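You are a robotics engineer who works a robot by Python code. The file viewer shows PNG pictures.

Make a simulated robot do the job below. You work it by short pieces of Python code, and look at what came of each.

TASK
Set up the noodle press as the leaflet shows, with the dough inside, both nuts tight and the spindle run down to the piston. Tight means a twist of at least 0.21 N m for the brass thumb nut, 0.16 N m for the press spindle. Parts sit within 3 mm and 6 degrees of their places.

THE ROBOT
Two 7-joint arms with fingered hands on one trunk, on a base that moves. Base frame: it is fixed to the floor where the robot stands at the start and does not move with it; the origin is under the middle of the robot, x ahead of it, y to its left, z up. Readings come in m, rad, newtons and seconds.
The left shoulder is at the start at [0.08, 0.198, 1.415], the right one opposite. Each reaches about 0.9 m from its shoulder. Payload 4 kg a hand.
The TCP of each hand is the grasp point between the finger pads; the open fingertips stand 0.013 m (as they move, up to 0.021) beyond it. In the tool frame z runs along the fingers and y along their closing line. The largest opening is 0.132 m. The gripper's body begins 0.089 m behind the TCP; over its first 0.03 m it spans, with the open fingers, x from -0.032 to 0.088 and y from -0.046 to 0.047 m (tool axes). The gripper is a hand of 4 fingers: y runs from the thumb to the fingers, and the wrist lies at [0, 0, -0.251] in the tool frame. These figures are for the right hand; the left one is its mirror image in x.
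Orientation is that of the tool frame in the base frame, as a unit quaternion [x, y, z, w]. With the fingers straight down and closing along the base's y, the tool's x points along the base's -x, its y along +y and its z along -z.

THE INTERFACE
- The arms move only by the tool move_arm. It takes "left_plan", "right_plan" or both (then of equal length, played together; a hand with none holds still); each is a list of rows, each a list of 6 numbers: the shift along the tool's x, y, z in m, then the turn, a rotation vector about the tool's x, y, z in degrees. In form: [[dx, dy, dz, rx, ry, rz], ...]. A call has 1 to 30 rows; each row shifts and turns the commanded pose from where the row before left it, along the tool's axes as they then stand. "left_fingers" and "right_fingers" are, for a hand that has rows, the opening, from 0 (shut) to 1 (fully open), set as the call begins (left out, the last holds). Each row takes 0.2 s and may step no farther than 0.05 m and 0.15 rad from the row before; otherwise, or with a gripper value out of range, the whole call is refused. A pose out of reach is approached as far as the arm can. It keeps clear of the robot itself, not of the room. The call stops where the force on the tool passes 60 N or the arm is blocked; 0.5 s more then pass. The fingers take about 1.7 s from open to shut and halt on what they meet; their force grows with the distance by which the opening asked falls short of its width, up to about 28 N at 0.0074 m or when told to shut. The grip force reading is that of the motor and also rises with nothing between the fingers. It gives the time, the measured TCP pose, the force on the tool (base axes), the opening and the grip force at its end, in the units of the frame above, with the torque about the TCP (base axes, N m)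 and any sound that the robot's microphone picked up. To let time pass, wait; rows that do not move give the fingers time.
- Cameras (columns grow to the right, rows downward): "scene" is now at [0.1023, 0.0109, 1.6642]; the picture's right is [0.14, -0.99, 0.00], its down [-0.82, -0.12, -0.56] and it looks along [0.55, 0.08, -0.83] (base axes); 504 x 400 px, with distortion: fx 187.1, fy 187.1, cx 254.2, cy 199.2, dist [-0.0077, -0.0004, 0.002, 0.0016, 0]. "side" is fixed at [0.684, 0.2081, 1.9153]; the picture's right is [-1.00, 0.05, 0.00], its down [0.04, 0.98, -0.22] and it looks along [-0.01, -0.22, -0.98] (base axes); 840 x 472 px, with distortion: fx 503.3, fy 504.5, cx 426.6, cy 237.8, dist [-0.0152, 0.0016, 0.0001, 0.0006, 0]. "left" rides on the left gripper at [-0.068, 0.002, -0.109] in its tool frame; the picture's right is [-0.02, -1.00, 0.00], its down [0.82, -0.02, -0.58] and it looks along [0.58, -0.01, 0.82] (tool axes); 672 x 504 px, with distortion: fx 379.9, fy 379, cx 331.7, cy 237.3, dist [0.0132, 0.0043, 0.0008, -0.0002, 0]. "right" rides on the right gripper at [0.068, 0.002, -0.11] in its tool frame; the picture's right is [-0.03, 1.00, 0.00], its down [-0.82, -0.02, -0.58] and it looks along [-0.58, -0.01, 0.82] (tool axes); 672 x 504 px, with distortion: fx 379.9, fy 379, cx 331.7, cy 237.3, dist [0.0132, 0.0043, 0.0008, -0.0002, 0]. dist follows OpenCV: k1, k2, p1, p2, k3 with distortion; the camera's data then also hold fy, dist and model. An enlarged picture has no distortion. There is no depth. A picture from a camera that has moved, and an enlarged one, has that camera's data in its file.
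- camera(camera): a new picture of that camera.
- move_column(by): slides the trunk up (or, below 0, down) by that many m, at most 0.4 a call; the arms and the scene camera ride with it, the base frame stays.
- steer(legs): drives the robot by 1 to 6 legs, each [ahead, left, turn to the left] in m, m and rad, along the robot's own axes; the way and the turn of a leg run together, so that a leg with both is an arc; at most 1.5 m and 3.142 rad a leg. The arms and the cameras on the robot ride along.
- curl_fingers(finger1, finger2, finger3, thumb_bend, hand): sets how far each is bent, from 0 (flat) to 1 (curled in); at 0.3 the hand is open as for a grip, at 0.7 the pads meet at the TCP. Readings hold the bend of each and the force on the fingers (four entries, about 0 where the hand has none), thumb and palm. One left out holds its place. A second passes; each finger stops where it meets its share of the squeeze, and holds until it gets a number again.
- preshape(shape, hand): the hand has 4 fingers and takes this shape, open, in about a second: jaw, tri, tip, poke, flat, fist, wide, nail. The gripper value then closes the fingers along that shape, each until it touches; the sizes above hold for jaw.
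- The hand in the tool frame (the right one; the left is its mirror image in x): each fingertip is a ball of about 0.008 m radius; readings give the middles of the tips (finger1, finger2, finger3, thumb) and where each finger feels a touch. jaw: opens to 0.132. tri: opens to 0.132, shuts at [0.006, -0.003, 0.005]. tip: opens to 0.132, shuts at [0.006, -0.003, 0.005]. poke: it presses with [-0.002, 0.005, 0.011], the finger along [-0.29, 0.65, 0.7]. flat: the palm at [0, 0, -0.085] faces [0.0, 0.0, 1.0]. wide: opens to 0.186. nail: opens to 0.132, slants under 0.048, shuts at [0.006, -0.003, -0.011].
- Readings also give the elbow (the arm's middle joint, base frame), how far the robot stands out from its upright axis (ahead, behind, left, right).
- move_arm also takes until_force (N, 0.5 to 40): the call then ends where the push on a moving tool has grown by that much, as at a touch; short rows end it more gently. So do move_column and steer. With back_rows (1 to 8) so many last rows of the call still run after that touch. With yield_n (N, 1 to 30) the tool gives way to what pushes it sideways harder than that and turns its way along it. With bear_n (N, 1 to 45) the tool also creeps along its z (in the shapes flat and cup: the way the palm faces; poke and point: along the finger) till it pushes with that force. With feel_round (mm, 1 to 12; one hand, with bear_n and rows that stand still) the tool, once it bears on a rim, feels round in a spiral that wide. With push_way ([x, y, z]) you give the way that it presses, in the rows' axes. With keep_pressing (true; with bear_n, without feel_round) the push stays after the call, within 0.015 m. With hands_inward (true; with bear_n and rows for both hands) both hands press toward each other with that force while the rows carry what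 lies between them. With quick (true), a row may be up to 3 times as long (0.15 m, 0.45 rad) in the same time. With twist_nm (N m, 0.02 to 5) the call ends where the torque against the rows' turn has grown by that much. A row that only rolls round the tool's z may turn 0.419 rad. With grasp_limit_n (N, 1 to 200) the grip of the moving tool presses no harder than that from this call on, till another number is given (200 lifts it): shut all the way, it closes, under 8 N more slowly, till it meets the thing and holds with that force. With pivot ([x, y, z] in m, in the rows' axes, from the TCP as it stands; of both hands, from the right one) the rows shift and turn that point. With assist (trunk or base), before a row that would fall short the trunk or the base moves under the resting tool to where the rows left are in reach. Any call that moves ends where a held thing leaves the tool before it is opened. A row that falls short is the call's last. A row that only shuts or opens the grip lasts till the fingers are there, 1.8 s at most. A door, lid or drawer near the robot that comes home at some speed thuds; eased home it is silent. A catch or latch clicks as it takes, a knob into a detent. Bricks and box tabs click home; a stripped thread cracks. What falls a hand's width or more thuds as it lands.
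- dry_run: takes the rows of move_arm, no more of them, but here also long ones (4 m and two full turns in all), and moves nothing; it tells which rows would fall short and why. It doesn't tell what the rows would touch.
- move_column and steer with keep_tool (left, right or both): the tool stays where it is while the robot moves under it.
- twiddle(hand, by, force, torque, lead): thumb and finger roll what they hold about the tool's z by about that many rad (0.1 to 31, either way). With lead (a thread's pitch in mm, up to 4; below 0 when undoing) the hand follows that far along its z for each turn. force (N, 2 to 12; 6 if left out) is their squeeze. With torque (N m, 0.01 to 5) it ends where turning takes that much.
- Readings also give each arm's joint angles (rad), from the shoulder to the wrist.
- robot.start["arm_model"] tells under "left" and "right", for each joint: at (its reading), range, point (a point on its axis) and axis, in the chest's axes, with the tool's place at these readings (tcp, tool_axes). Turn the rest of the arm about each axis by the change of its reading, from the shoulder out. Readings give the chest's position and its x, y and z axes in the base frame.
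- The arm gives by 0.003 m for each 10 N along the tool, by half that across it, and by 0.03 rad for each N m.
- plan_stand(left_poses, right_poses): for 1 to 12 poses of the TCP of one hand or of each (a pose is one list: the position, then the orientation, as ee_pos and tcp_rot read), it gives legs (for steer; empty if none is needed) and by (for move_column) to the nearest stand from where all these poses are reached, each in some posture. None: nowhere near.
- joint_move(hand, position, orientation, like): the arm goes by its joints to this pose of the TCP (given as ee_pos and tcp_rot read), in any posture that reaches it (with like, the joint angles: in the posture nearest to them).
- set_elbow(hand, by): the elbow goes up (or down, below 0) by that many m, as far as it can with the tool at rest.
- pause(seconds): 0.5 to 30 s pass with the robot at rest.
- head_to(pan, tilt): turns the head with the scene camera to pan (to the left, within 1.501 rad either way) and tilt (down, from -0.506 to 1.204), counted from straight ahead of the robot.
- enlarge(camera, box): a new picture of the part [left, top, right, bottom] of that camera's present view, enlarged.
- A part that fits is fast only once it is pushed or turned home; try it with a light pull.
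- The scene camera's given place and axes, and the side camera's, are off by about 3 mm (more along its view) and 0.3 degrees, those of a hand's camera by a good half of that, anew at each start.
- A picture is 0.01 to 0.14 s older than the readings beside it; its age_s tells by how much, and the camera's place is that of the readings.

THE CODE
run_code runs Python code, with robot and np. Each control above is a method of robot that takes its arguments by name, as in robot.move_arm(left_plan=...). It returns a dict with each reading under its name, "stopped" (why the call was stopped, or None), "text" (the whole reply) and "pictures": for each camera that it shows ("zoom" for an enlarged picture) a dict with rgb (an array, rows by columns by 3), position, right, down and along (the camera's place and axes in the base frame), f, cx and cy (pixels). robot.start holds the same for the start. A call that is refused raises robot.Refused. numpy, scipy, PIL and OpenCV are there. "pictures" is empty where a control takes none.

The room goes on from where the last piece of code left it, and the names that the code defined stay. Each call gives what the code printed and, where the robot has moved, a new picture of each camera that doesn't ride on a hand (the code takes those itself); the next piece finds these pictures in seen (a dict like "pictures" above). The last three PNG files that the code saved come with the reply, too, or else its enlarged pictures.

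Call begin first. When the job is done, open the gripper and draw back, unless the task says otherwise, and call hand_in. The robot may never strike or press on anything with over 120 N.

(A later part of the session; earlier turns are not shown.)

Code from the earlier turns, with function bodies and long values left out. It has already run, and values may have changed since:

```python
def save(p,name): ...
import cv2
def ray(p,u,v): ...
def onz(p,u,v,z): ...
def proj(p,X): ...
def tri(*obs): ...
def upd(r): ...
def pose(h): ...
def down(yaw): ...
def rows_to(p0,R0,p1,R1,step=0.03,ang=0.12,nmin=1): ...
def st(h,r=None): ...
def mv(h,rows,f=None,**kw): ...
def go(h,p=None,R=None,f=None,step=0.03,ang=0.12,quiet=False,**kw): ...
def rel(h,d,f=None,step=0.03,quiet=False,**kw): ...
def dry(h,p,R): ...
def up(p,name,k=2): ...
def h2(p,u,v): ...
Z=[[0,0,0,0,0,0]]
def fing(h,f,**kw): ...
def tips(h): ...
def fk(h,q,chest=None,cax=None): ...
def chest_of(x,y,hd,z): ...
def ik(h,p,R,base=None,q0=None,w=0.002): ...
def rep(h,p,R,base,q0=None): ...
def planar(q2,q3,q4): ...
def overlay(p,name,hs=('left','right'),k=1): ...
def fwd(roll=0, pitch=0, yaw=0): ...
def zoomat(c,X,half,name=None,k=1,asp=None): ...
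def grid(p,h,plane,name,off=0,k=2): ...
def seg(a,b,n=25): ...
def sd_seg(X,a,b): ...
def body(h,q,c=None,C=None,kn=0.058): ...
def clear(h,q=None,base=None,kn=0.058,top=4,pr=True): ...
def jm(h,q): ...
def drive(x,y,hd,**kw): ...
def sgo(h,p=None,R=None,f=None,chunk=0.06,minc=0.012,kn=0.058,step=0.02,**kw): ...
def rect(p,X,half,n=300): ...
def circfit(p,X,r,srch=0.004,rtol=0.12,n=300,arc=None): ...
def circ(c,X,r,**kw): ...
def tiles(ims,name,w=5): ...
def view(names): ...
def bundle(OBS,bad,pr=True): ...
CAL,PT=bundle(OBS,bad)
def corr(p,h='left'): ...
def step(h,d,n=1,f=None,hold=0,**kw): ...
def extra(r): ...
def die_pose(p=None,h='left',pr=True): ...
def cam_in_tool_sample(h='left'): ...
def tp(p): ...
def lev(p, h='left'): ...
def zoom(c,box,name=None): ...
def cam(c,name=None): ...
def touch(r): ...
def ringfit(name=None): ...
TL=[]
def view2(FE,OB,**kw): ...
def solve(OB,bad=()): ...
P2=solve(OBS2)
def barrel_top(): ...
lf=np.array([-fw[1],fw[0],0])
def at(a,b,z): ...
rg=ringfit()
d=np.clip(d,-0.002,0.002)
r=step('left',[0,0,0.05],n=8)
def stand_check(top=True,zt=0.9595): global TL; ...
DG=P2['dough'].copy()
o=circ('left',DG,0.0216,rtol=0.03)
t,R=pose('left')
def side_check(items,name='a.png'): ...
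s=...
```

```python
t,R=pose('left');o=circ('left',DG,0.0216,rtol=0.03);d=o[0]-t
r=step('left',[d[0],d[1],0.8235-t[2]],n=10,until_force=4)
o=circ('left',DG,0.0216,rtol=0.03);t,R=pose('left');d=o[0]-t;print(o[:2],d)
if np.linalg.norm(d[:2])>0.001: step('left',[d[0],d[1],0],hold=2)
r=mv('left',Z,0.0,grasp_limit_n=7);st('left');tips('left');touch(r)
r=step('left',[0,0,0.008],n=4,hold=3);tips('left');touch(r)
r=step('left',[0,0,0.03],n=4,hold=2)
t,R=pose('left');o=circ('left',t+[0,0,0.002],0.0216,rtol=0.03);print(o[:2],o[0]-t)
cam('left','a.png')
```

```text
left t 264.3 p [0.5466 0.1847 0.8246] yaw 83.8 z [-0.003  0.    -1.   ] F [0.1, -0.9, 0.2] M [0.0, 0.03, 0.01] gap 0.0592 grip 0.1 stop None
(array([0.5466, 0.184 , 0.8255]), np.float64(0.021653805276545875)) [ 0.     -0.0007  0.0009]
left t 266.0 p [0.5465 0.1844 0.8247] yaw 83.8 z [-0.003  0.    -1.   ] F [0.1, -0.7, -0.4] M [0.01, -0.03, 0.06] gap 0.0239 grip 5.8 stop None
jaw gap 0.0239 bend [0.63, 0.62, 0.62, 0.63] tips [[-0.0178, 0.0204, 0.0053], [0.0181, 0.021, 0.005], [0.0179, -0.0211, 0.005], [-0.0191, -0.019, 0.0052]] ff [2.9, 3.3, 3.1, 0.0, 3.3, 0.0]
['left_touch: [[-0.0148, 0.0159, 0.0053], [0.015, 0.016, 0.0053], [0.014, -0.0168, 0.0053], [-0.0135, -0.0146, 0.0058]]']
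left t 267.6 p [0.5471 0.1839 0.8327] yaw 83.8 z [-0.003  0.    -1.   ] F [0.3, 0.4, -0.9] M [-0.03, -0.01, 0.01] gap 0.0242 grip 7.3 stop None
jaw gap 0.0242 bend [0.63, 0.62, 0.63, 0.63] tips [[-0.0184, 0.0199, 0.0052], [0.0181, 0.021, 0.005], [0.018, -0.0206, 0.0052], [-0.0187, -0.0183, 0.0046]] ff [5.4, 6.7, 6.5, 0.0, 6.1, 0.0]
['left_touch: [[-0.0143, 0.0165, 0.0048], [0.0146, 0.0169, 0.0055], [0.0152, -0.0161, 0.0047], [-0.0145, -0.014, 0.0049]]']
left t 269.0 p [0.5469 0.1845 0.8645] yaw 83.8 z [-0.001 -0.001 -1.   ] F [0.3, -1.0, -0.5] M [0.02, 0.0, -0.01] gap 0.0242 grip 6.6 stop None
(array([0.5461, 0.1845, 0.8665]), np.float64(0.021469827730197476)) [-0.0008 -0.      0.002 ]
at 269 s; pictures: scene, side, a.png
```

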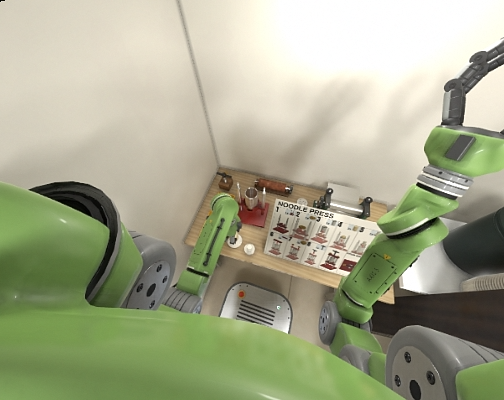

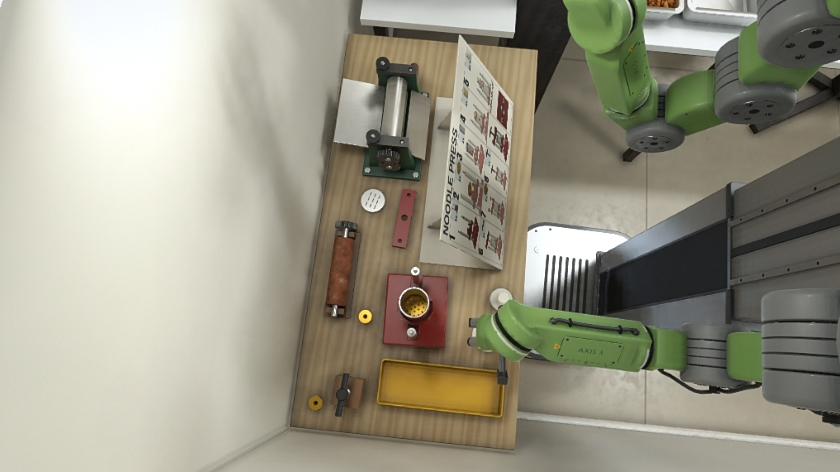

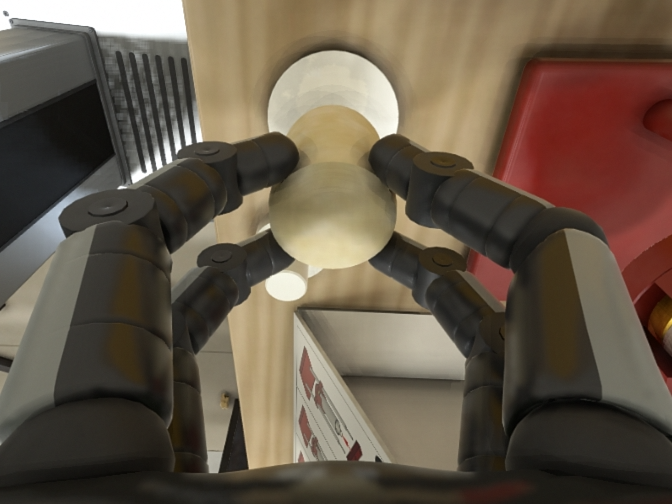

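```python
sgo('left',[0.57,0.16,0.97],down(84),kn=0.06,step=0.015)
sgo('left',at(-0.10,0,1.038),down(83.7),kn=0.06,step=0.015)
sgo('left',at(0,-0.0005,1.035),down(83.7),kn=0.06,step=0.012)
def rimfit(name=None,arc=[(0,168)]):
    o=circ('left',at(0,0,0.9595),0.0285,arc=arc,rtol=0.004,srch=0.003,n=500);t,R=pose('left')
    print('rim',o[0],round(o[1],4),'rim-tcp',(o[0]-t)[:2])
    if name: save(o[2],name)
    return o[0]
rimfit('a.png');up(zoom('left',[180,0,500,240]),'b.png')
```

```text
left t 271.4 p [0.5697 0.1598 0.9687] yaw 83.8 z [-0.001 -0.001 -1.   ] F [-0.1, -0.3, -1.0] M [-0.02, 0.02, -0.01] gap 0.0242 grip 7.1 stop None
  q [-0.07 -0.78  1.21  1.46  0.94 -2.43 -2.07] pitch -19 chest z 1.416 [(0.068, 'f+1-1', 'studL'), (0.069, 'g+1-1', 'studL'), (0.071, 'g+1-1', 'postL'), (0.073, 'f+1-1', 'postL')]
left t 273.4 p [0.6077 0.1322 1.0369] yaw 83.9 z [ 0.003 -0.    -1.   ] F [-0.3, -0.6, -0.8] M [-0.01, 0.01, 0.02] gap 0.0242 grip 7.2 stop None
  q [-0.12 -0.72  1.51  1.2   1.1  -2.64 -1.85] pitch -24 chest z 1.4159 [(0.061, 'g+1-1', 'studL'), (0.061, 'g-1-1', 'studR'), (0.078, 'g+1-1', 'postL'), (0.079, 'g-1-1', 'postR')]
left t 276.4 p [0.707  0.1201 1.0334] yaw 83.4 z [-0.001  0.001 -1.   ] F [-0.1, -0.2, -1.6] M [-0.02, 0.01, 0.01] gap 0.0242 grip 7.5 stop None
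  q [-0.08 -0.21  1.29  0.88  1.03 -2.56 -1.96] pitch -22 chest z 1.4159 [(0.06, 'g-1-1', 'studR'), (0.061, 'g-1+1', 'studR'), (0.062, 'g+1+1', 'studL'), (0.062, 'g+1-1', 'studL')]
rim [0.7066 0.1206 0.9595] 0.0293 rim-tcp [-0.0004  0.0005]
at 276 s; pictures: scene, side, a.png, b.png
```

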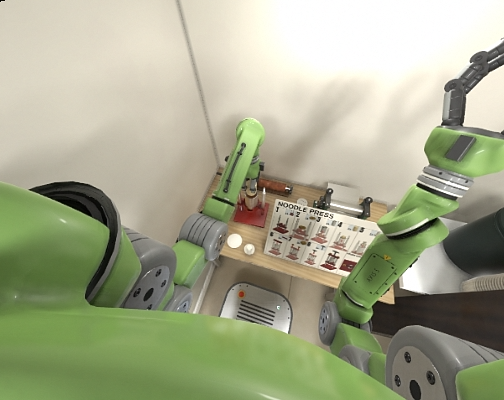

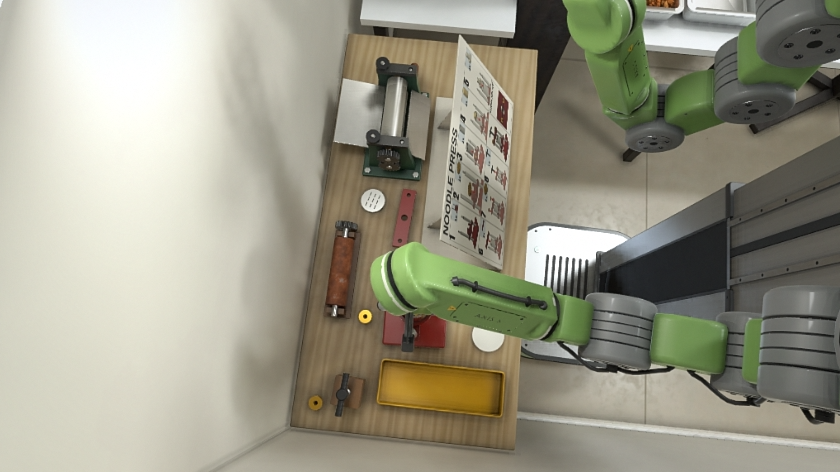

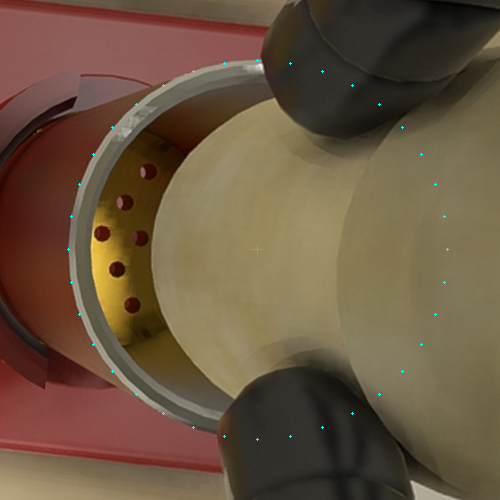

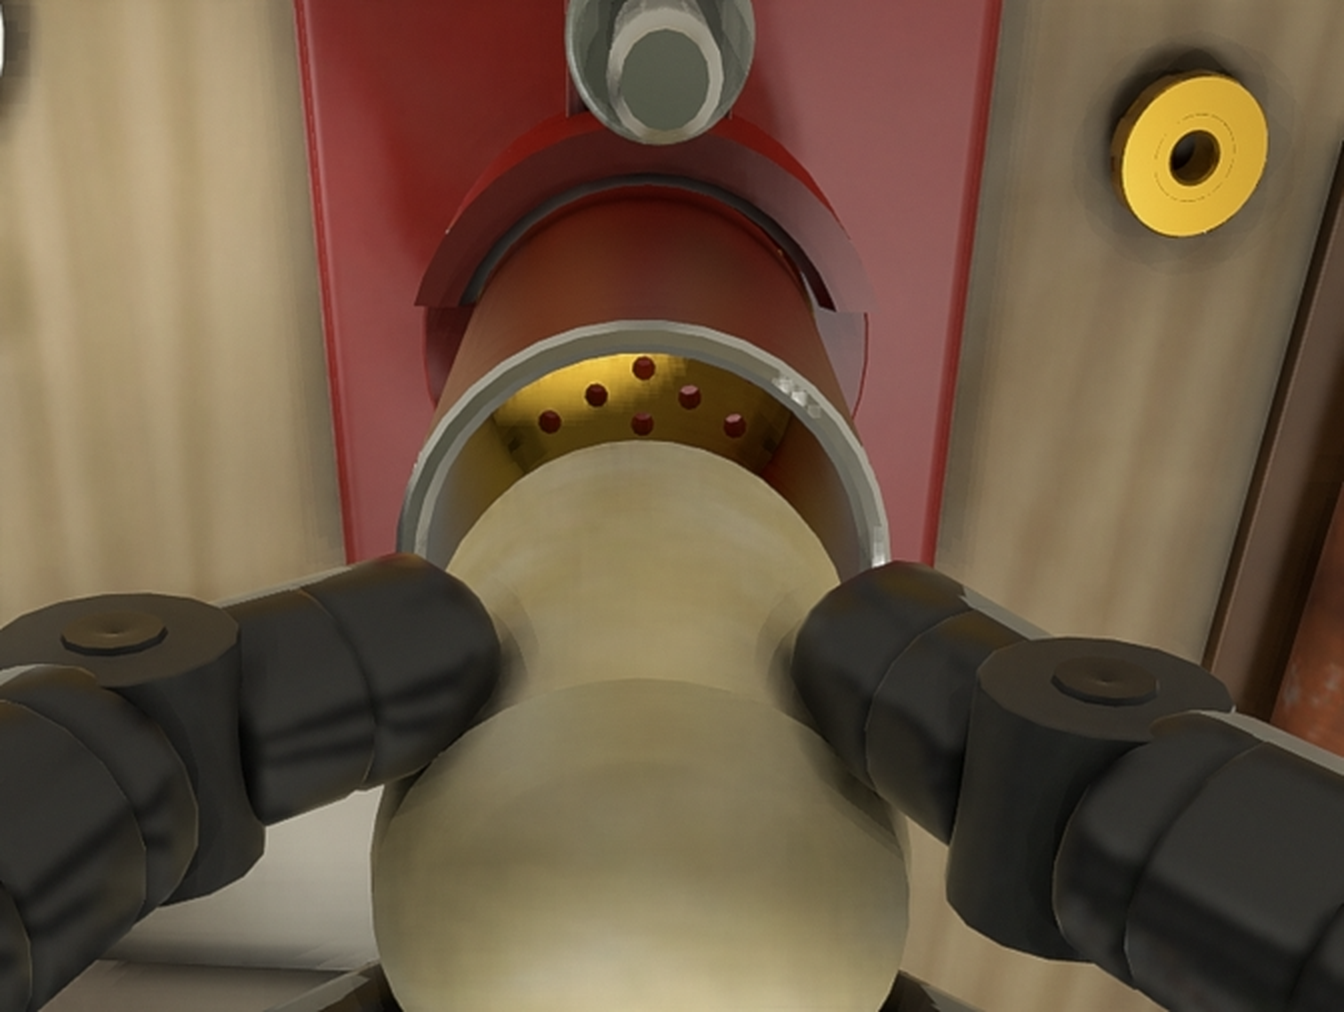

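```python
t,R=pose('left')
r=step('left',[0.0002,0.0003,0.982-t[2]],n=16,until_force=3);rg=rimfit()
t,R=pose('left');o=circ('left',t+[0,0,0.002],0.0216,rtol=0.02);d=rg-o[0];print('dough top',o[:2],'need',d)
d=np.clip(d,-0.0015,0.0015)
r=step('left',[d[0],d[1],0.9765-t[2]],n=5,until_force=2.5);touch(r)
r=mv('left',Z*2,0.30);st('left');extra(r)
r=step('left',[0,0,0.04],n=5);extra(r)
sgo('left',at(0,-0.04,1.05),down(83.7),kn=0.06)
up(zoom('left',[180,0,500,240]),'a.png')
```

```text
left t 280.0 p [0.7055 0.1197 0.9832] yaw 83.4 z [ 0.  0. -1.] F [-0.5, -0.2, -1.5] M [-0.02, 0.01, -0.02] gap 0.0241 grip 6.9 stop None
rim [0.7051 0.1199 0.9595] 0.0282 rim-tcp [-0.0004  0.0002]
dough top (array([0.7047, 0.1199, 0.9852]), np.float64(0.021494060965444737)) need [ 0.0003 -0.     -0.0257]
left t 281.3 p [0.705  0.12   0.9767] yaw 83.4 z [ 0.  0. -1.] F [-0.2, -0.2, -1.8] M [0.01, 0.01, -0.02] gap 0.0241 grip 7.2 stop None
['left_touch: [[-0.0141, 0.0158, 0.005], [0.015, 0.0171, 0.0046], [0.0147, -0.0166, 0.0054], [-0.0138, -0.0152, 0.0057]]']
left t 282.9 p [0.7049 0.1204 0.9763] yaw 83.4 z [ 0.  0. -1.] F [-1.0, 0.1, -0.7] M [0.02, -0.01, 0.04] gap 0.0393 grip 0.0 stop None
   > left joints allow a turn about the tool's z of: [1.222, -5.236]
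left t 284.3 p [0.7057 0.1206 1.0167] yaw 83.5 z [ 0.001 -0.001 -1.   ] F [-0.2, -0.4, -0.2] M [0.01, 0.0, 0.02] gap 0.0393 grip 0.1 stop None
   > left joints allow a turn about the tool's z of: [1.222, -5.236]
left t 285.5 p [0.7043 0.0818 1.0496] yaw 83.5 z [-0.001  0.001 -1.   ] F [-0.5, 0.5, 0.8] M [-0.01, -0.02, 0.0] gap 0.0393 grip 0.0 stop None
  q [-0.17 -0.18  1.35  0.8   1.04 -2.58 -1.87] pitch -23 chest z 1.4154 [(0.058, 'g-1-1', 'studR'), (0.06, 'g-1+1', 'studR'), (0.062, 'g-1+1', 'leaflet'), (0.067, 'g+1-1', 'studR')]
at 285 s; pictures: scene, side, a.png
```

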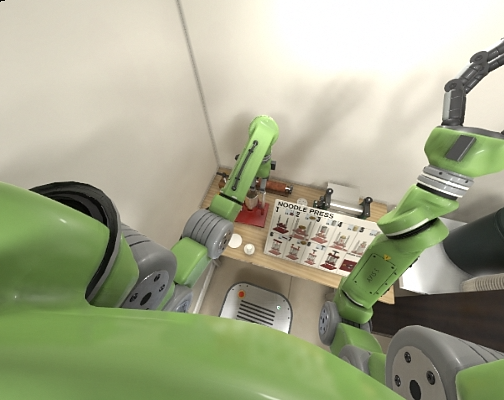

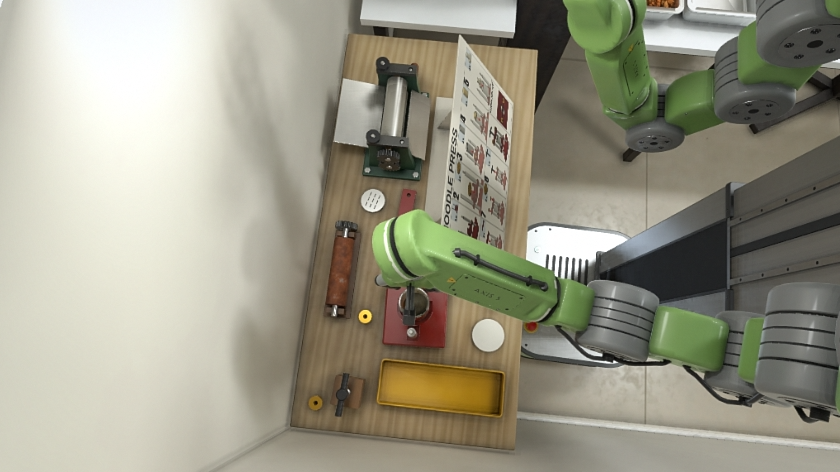

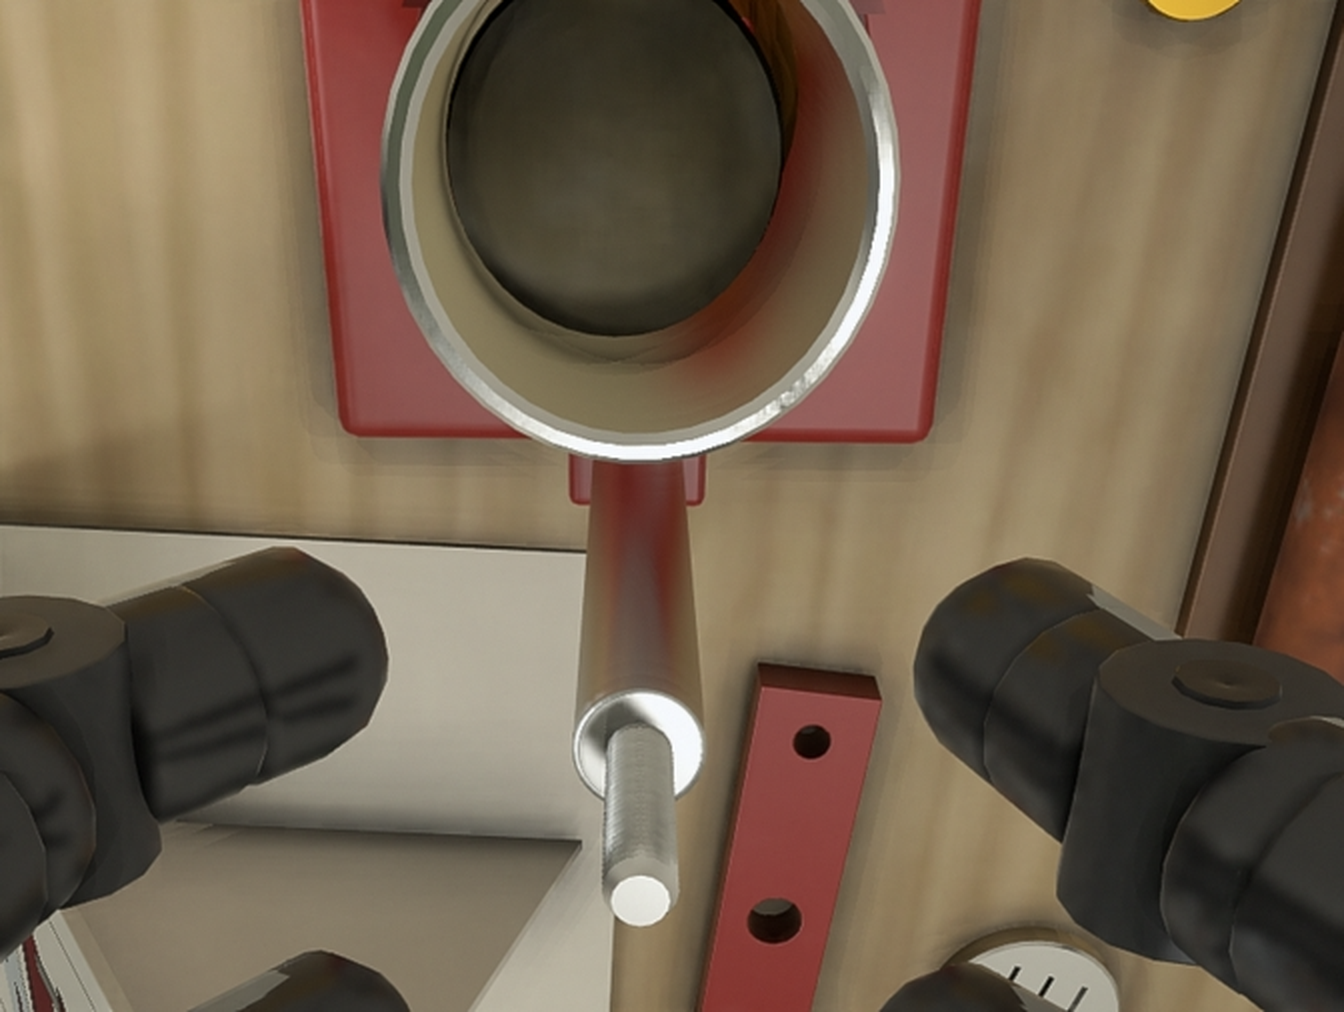

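```python
FE={'dough':(at(0,0,0.925),0.0216),'rim':(at(0,0,0.9595),0.0258),'studR':(PT['studR'],0.003)}
OB=[];TL=[]
sgo('left',at(0,-0.025,1.05),down(83.7),kn=0.06);view2(FE,OB,rtol=0.03,srch=0.005)
sgo('left',at(0.02,0,1.05),down(173.7),kn=0.06,f=0.8);view2(FE,OB,rtol=0.03,srch=0.005)
sgo('left',at(-0.015,0,1.05),down(173.7),kn=0.06);view2(FE,OB,rtol=0.03,srch=0.005)
tiles(TL,'a.png',3);s=solve(OB)
```

```text
left t 286.1 p [0.7015 0.0982 1.049 ] yaw 83.8 z [-0.    -0.003 -1.   ] F [0.0, -0.2, -0.1] M [0.03, -0.05, -0.05] gap 0.0393 grip 0.1 stop None
  q [-0.14 -0.21  1.36  0.82  1.05 -2.58 -1.89] pitch -23 chest z 1.4154 [(0.058, 'g-1-1', 'studR'), (0.063, 'g-1+1', 'studR'), (0.073, 'g+1-1', 'studR'), (0.074, 'g-1+1', 'leaflet')]
0 dough [0.7026 0.1208 0.925 ] 0.0218
1 rim [0.706  0.12   0.9595] 0.0267
2 studR [0.7002 0.0656 1.0201] 0.003
left t 290.2 p [0.7242 0.1216 1.0507] yaw 173.5 z [ 0. -0. -1.] F [0.3, -0.1, 0.2] M [0.01, -0.01, -0.02] gap 0.105 grip 0.0 stop None
  q [-0.07 -0.18  1.51  0.55  0.91 -2.39 -0.54] pitch -18 chest z 1.4166 [(0.041, 'g+1+1', 'studR'), (0.041, 'g+1-1', 'studL'), (0.052, 'g-1+1', 'studR'), (0.052, 'g-1-1', 'studL')]
3 dough [0.7011 0.121  0.925 ] 0.022
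4 rim [0.7046 0.1213 0.9595] 0.0257
5 studR [0.6988 0.066  1.0201] 0.003
left t 291.2 p [0.6932 0.1211 1.0508] yaw 173.8 z [ 0. -0. -1.] F [-0.1, 0.0, 0.1] M [0.0, 0.02, 0.0] gap 0.105 grip 0.1 stop None
  q [-0.09 -0.34  1.56  0.71  0.98 -2.49 -0.44] pitch -20 chest z 1.4121 [(0.04, 'g-1+1', 'studR'), (0.04, 'g-1-1', 'studL'), (0.048, 'g+1+1', 'studR'), (0.048, 'g+1-1', 'studL')]
6 dough [0.7025 0.1194 0.925 ] 0.0217
7 rim [0.7061 0.1194 0.9595] 0.0272
8 studR [0.6998 0.0638 1.0201] 0.003
dough [0.7023 0.1202 0.9233] r [0.022  0.0221 0.0218]
rim [0.7056 0.1203 0.9595] r [0.0267 0.0257 0.0272]
studR [0.7    0.0643 1.0186] r [0.003 0.003 0.003]
at 291 s; pictures: scene, side, a.png
```

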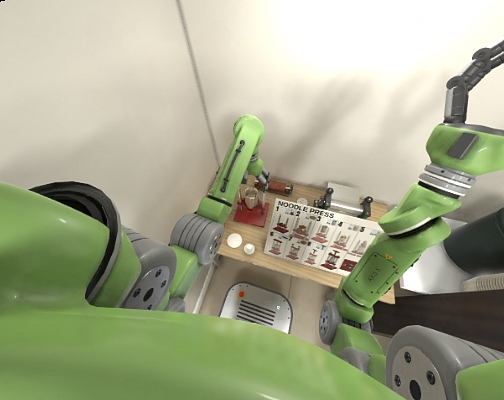

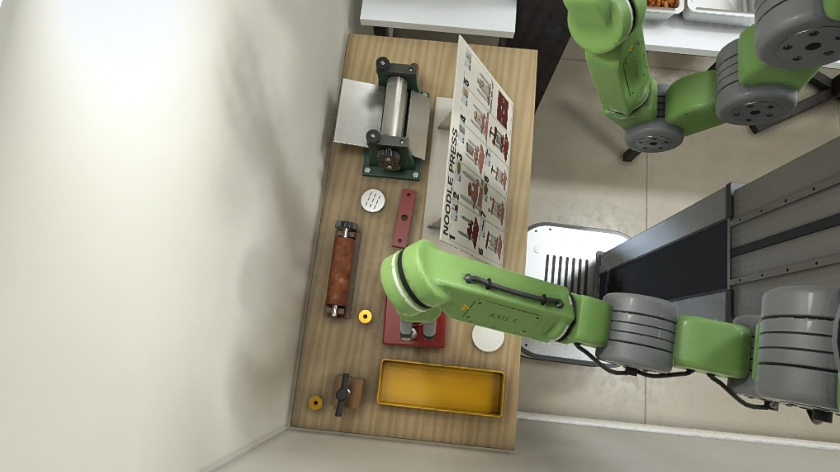

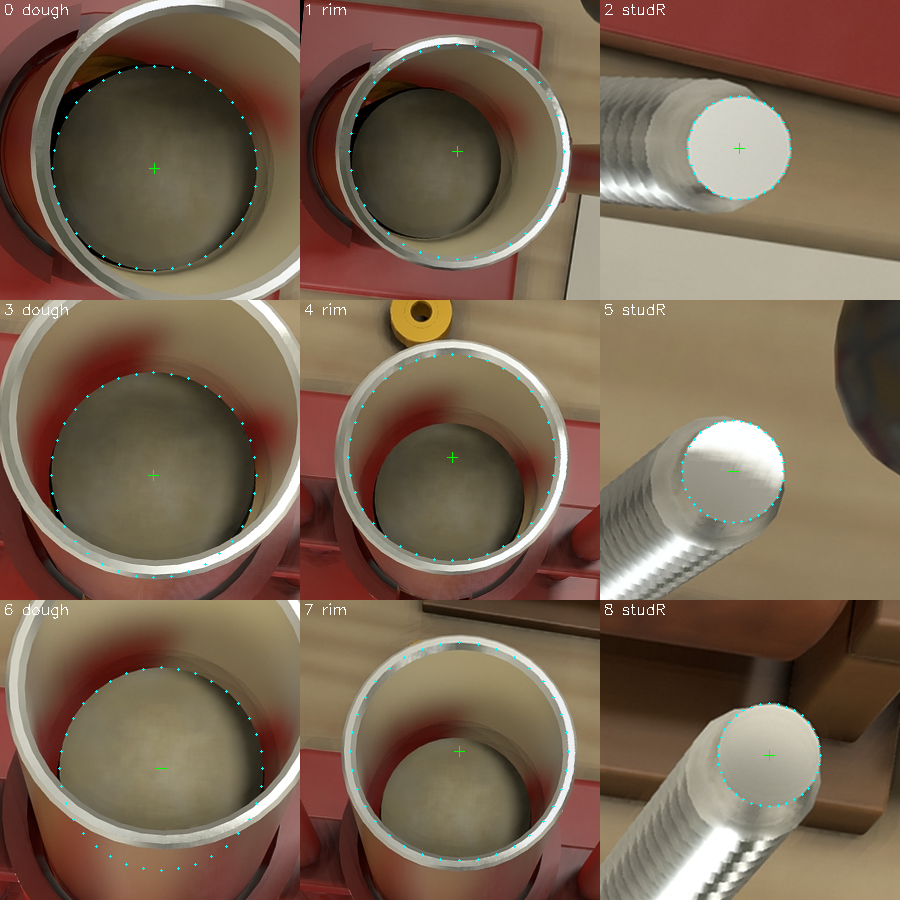

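```python
sgo('left',at(0,0,1.05),down(83.7),kn=0.065,f=0.56)
sgo('left',[0.7058,0.1205,0.995],down(83.7),kn=0.065,step=0.012)
rg=rimfit();t,R=pose('left');d=rg-t
r=step('left',[d[0],d[1],0.9425-t[2]],n=12,until_force=4)
t,R=pose('left');o=circ('left',at(0,0,0.9595),0.0268,rtol=0.02);d=o[0]-t;print(o[:2],d)
cam('left','a.png')
```

```text
left t 295.5 p [0.708  0.1221 1.0495] yaw 83.8 z [-0.004 -0.001 -1.   ] F [0.2, -0.5, 0.8] M [0.02, 0.0, -0.02] gap 0.0735 grip 0.1 stop None
  q [-0.08 -0.21  1.36  0.82  1.06 -2.59 -1.94] pitch -23 chest z 1.4201 [(0.074, 'g+1+1', 'studL'), (0.074, 'g+1-1', 'studL'), (0.074, 'g-1+1', 'studR'), (0.074, 'g-1-1', 'studR')]
left t 297.0 p [0.7059 0.1194 0.995 ] yaw 83.5 z [ 0.002 -0.009 -1.   ] F [-0.4, 0.2, -1.1] M [-0.01, 0.01, 0.0] gap 0.0735 grip 0.1 stop None
  q [-0.08 -0.21  1.17  0.93  0.92 -2.4  -2.09] pitch -18 chest z 1.42 [(0.053, 'g-1-1', 'studR'), (0.056, 'g+1-1', 'studL'), (0.056, 'g-1+1', 'studR'), (0.056, 'g-1-1', 'postR')]
rim [0.706  0.1201 0.9595] 0.0296 rim-tcp [0.0001 0.0007]
left t 299.8 p [0.7051 0.1218 0.9432] yaw 83.5 z [ 0.002 -0.009 -1.   ] F [0.7, -0.8, -0.2] M [0.04, -0.02, -0.05] gap 0.0735 grip 0.0 stop None
(array([0.706 , 0.1204, 0.9595]), np.float64(0.026175376997486503)) [ 0.0009 -0.0014  0.0163]
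at 300 s; pictures: scene, side, a.png
```

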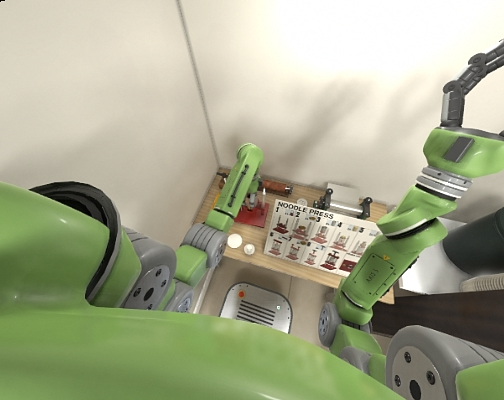

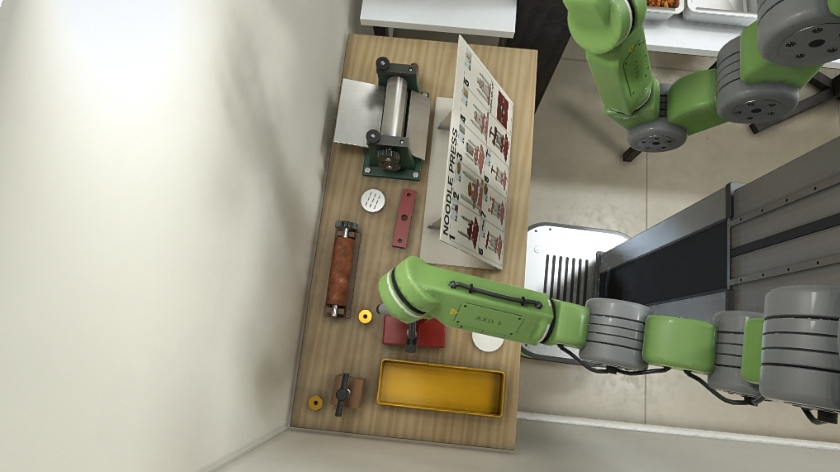

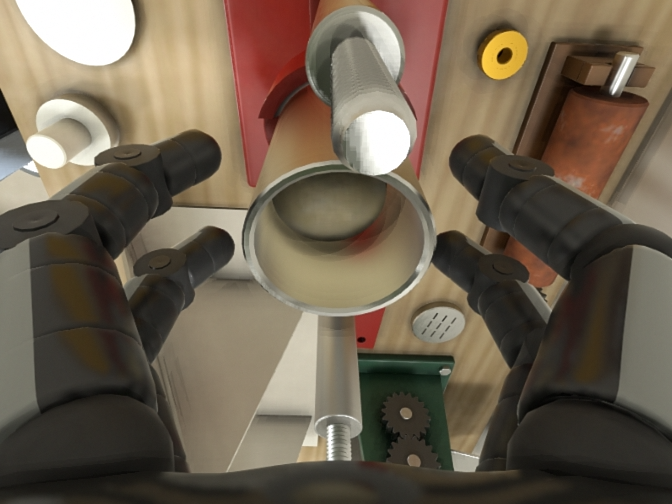

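```python
step('left',[0.0012,-0.001,0],hold=2)
r=mv('left',Z,0.0,grasp_limit_n=14);st('left');touch(r)
def dough_rel(name=None):
    t,R=pose('left')
    o=circ('left',at(-0.001,0,0.924),0.0219,arc=[(195,335)],rtol=0.004,srch=0.005,n=400)
    a=circ('left',PT['studL'],0.003,rtol=0.05);b=circ('left',[PT['studR'][0],PT['studR'][1],0.985],0.008,rtol=0.03,srch=0.003)
    ax=a[0]-lf*0.0563
    print('dough-axis',(o[0]-ax)[:2],'r',round(o[1],4),'tcp-axis',(t-ax)[:2],'studs',a[0],b[0])
    if name: tiles([cv2.resize(x[2],(400,400)) for x in (o,a,b)],name)
dough_rel('a.png')
r=step('left',[0,0,0.02],n=8,hold=2)
dough_rel('b.png');up(zoom('left',[180,60,500,300]),'c.png')
```

```text
left t 300.5 p [0.7067 0.1197 0.9409] yaw 83.5 z [ 0.002 -0.009 -1.   ] F [0.0, -0.1, 0.5] M [0.01, 0.04, -0.01] gap 0.0735 grip 0.0 stop None
left t 302.2 p [0.7067 0.1198 0.9404] yaw 83.5 z [ 0.002 -0.009 -1.   ] F [0.8, -0.1, -0.3] M [0.03, -0.01, -0.05] gap 0.0415 grip 14.0 stop None
['left_touch: [[-0.0153, 0.0254, 0.0045], [0.0161, 0.0241, 0.0055], [0.0141, -0.024, 0.0054], [-0.0161, -0.0223, 0.0047]]']
dough-axis [-0.0041 -0.0019] r 0.0219 tcp-axis [ 0.0002 -0.0016] studs [0.7127 0.1773 1.0197] [0.7003 0.0645 0.985 ]
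left t 304.3 p [0.7061 0.1203 0.961 ] yaw 83.5 z [ 0.002 -0.009 -1.   ] F [0.2, 0.4, -3.9] M [0.0, -0.01, -0.02] gap 0.0402 grip 14.0 stop None
dough-axis [-0.0041 -0.002 ] r 0.0219 tcp-axis [-0.0001 -0.0012] studs [0.7124 0.1775 1.0197] [0.6999 0.0637 0.985 ]
at 304 s; pictures: scene, side, a.png, b.png, c.png
```

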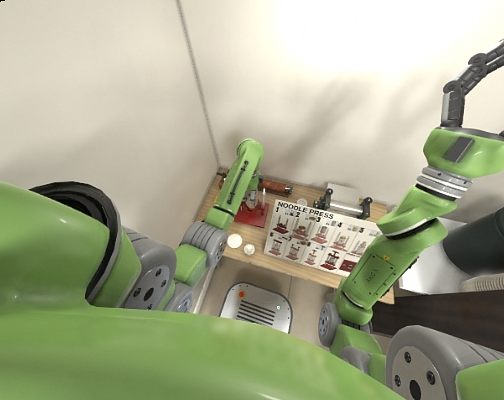

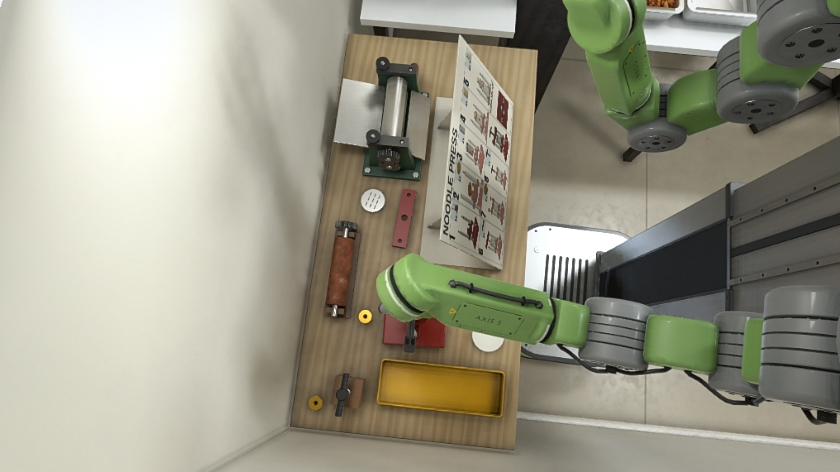

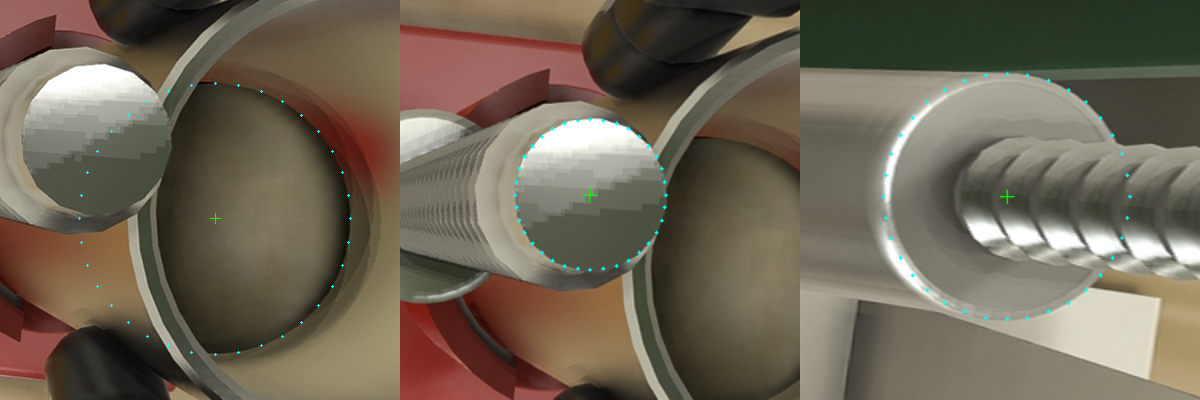

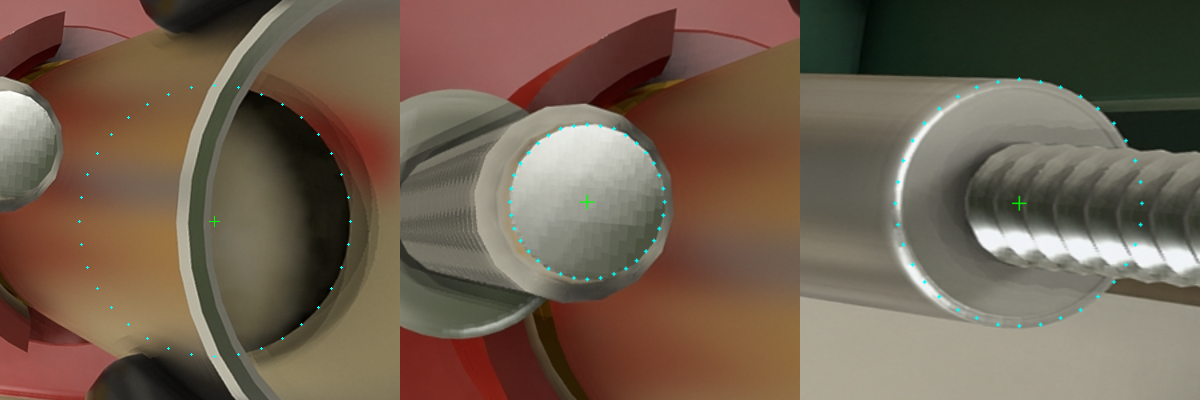

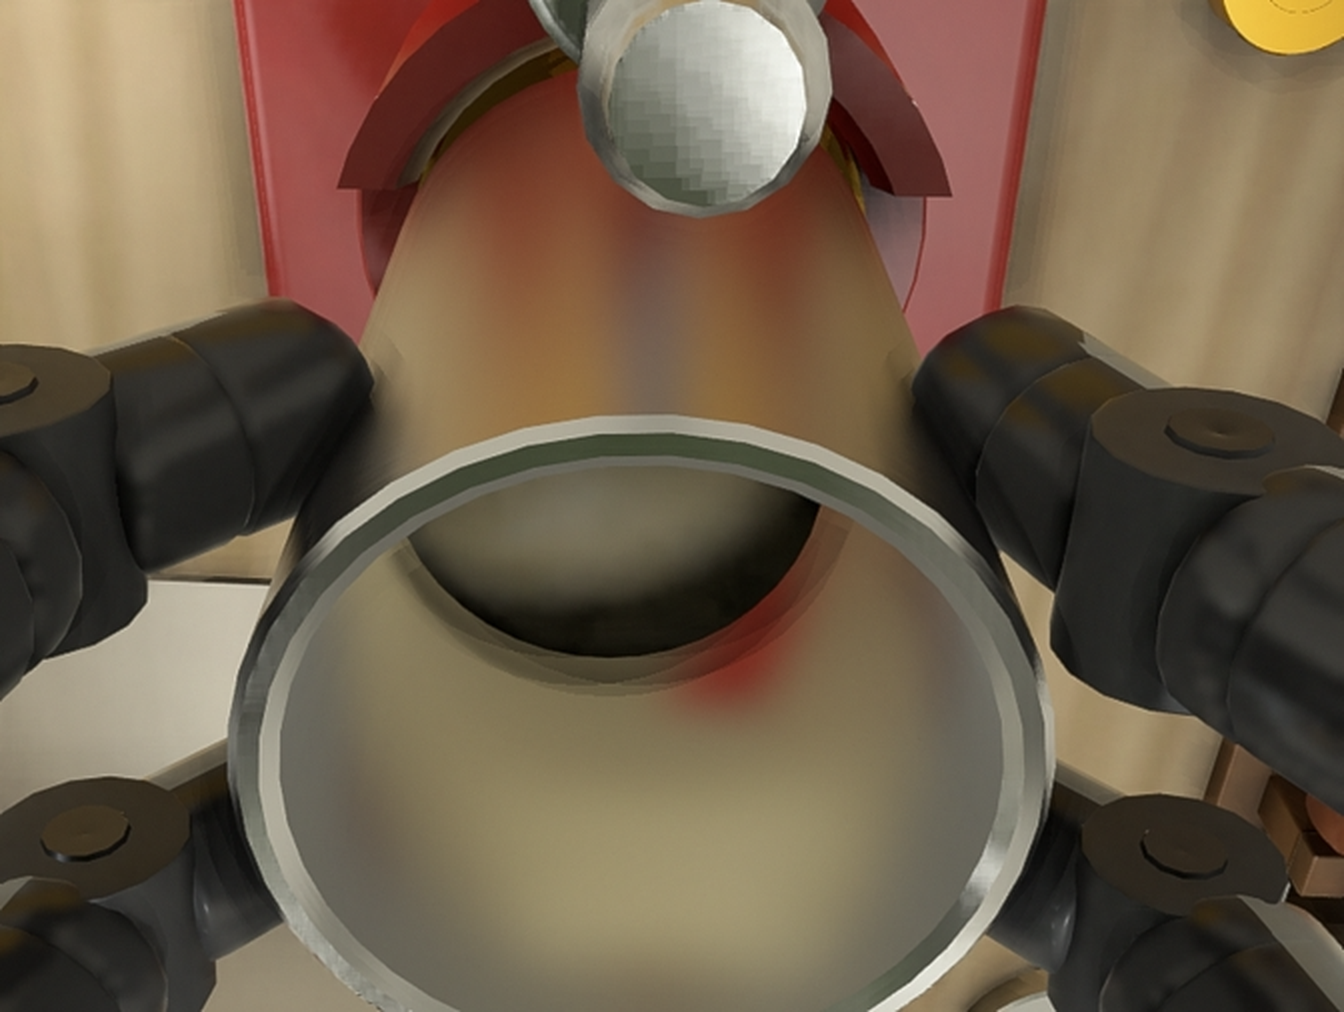

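```python
r=step('left',[0.0038,0.0015,0],n=6,hold=3)
dough_rel('a.png')
```

```text
left t 306.2 p [0.7099 0.121  0.9626] yaw 83.5 z [ 0.002 -0.009 -1.   ] F [0.6, 1.2, -4.9] M [-0.03, 0.01, 0.03] gap 0.0402 grip 13.7 stop None
dough-axis [-0.0013 -0.002 ] r 0.022 tcp-axis [ 0.0033 -0.0001] studs [0.7128 0.1771 1.0197] [0.7003 0.0627 0.985 ]
at 306 s; pictures: scene, side, a.png
```

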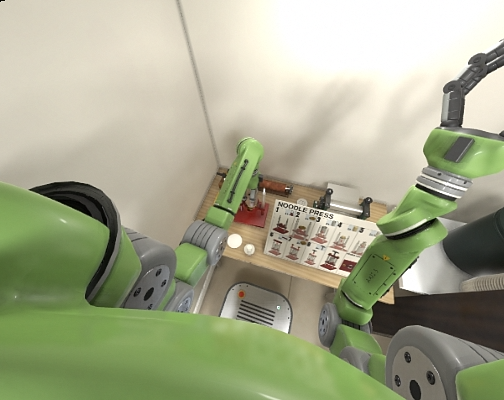

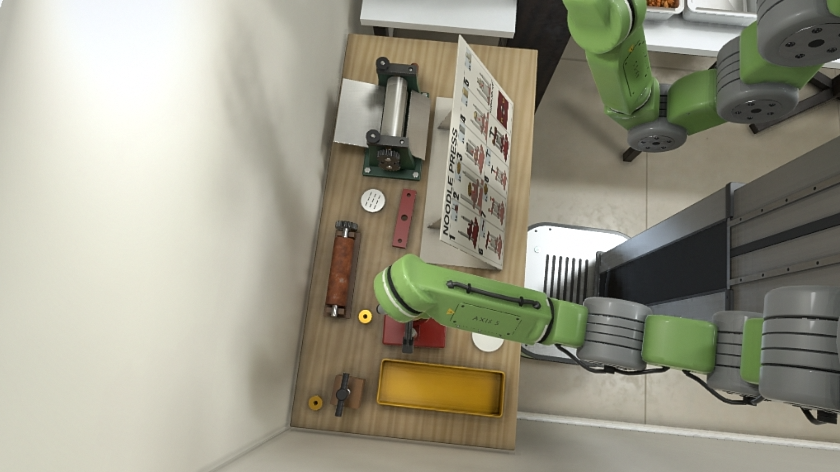

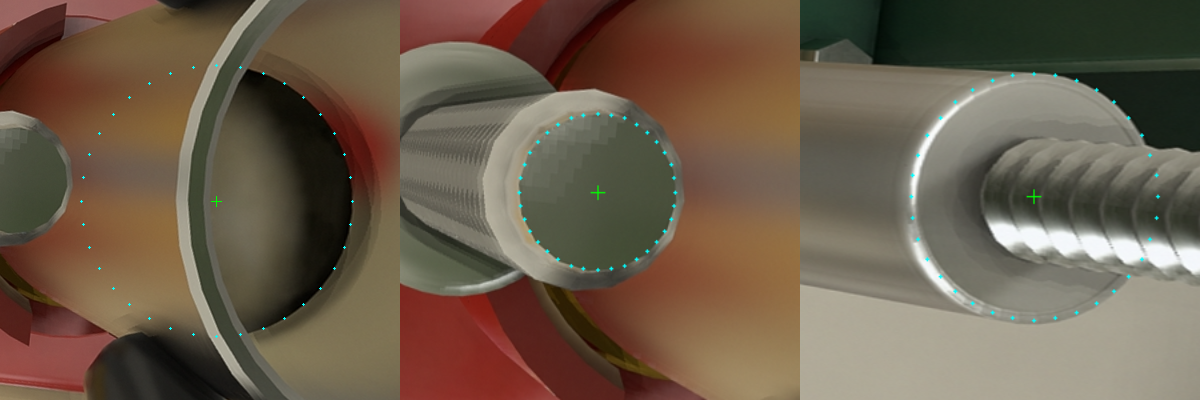

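```python
r=step('left',[0.0008,0.0014,0],n=3,hold=3);dough_rel()
r=step('left',[-0.0040,-0.0018,0],n=4,hold=2);dough_rel()
t,R=pose('left');o=circ('left',t+R.apply([0,0,0.0755]),0.029,arc=[(20,50),(95,140)],rtol=0.005,srch=0.003,n=500)
rg=ringfit();print('barrel bottom',o[:2],'need',rg-o[0])
r=step('left',[0,0,-0.024],n=16,until_force=5)
r=upd(robot.pause(seconds=0.5));st('left');dough_rel('a.png');up(zoom('left',[180,0,500,240]),'b.png')
```

```text
left t 307.5 p [0.7109 0.1224 0.9615] yaw 83.5 z [ 0.002 -0.009 -1.   ] F [-0.2, -0.3, -5.0] M [-0.02, 0.04, 0.02] gap 0.0404 grip 13.6 stop None
dough-axis [ 0.0001 -0.001 ] r 0.0219 tcp-axis [0.0046 0.0007] studs [0.7125 0.1777 1.0197] [0.7001 0.0644 0.985 ]
left t 308.8 p [0.7078 0.121  0.9636] yaw 83.5 z [ 0.002 -0.009 -1.   ] F [0.3, 0.4, -4.2] M [-0.01, 0.01, 0.0] gap 0.0402 grip 14.0 stop None
dough-axis [-0.0001 -0.0014] r 0.0222 tcp-axis [0.0014 0.0004] studs [0.7126 0.1766 1.0197] [0.7001 0.0609 0.985 ]
ring [0.7063 0.1201 0.881 ] 0.0387 ring-tcp [-0.0015 -0.0009]
barrel bottom (array([0.7063, 0.124 , 0.8881]), np.float64(0.028228309301931733)) need [ 0.     -0.0039 -0.0071]
left t 312.7 p [0.7076 0.1201 0.9433] yaw 83.5 z [ 0.002 -0.009 -1.   ] F [-0.3, 0.0, -3.0] M [0.03, -0.01, -0.01] gap 0.0404 grip 14.2 stop stopped in row 16 (left hand): the force on the tool changed by as much as was asked; the commanded pose now lies on the row's line, as far along as the tool got
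left t 313.2 p [0.7075 0.1205 0.9435] yaw 83.5 z [ 0.002 -0.009 -1.   ] F [0.6, -0.4, -2.8] M [0.0, 0.02, -0.01] gap 0.0404 grip 14.1 stop None
dough-axis [-0.0001 -0.0016] r 0.0224 tcp-axis [ 0.0008 -0.0005] studs [0.7129 0.177  1.0197] [0.7005 0.0617 0.985 ]
at 313 s; pictures: scene, side, a.png, b.png
```

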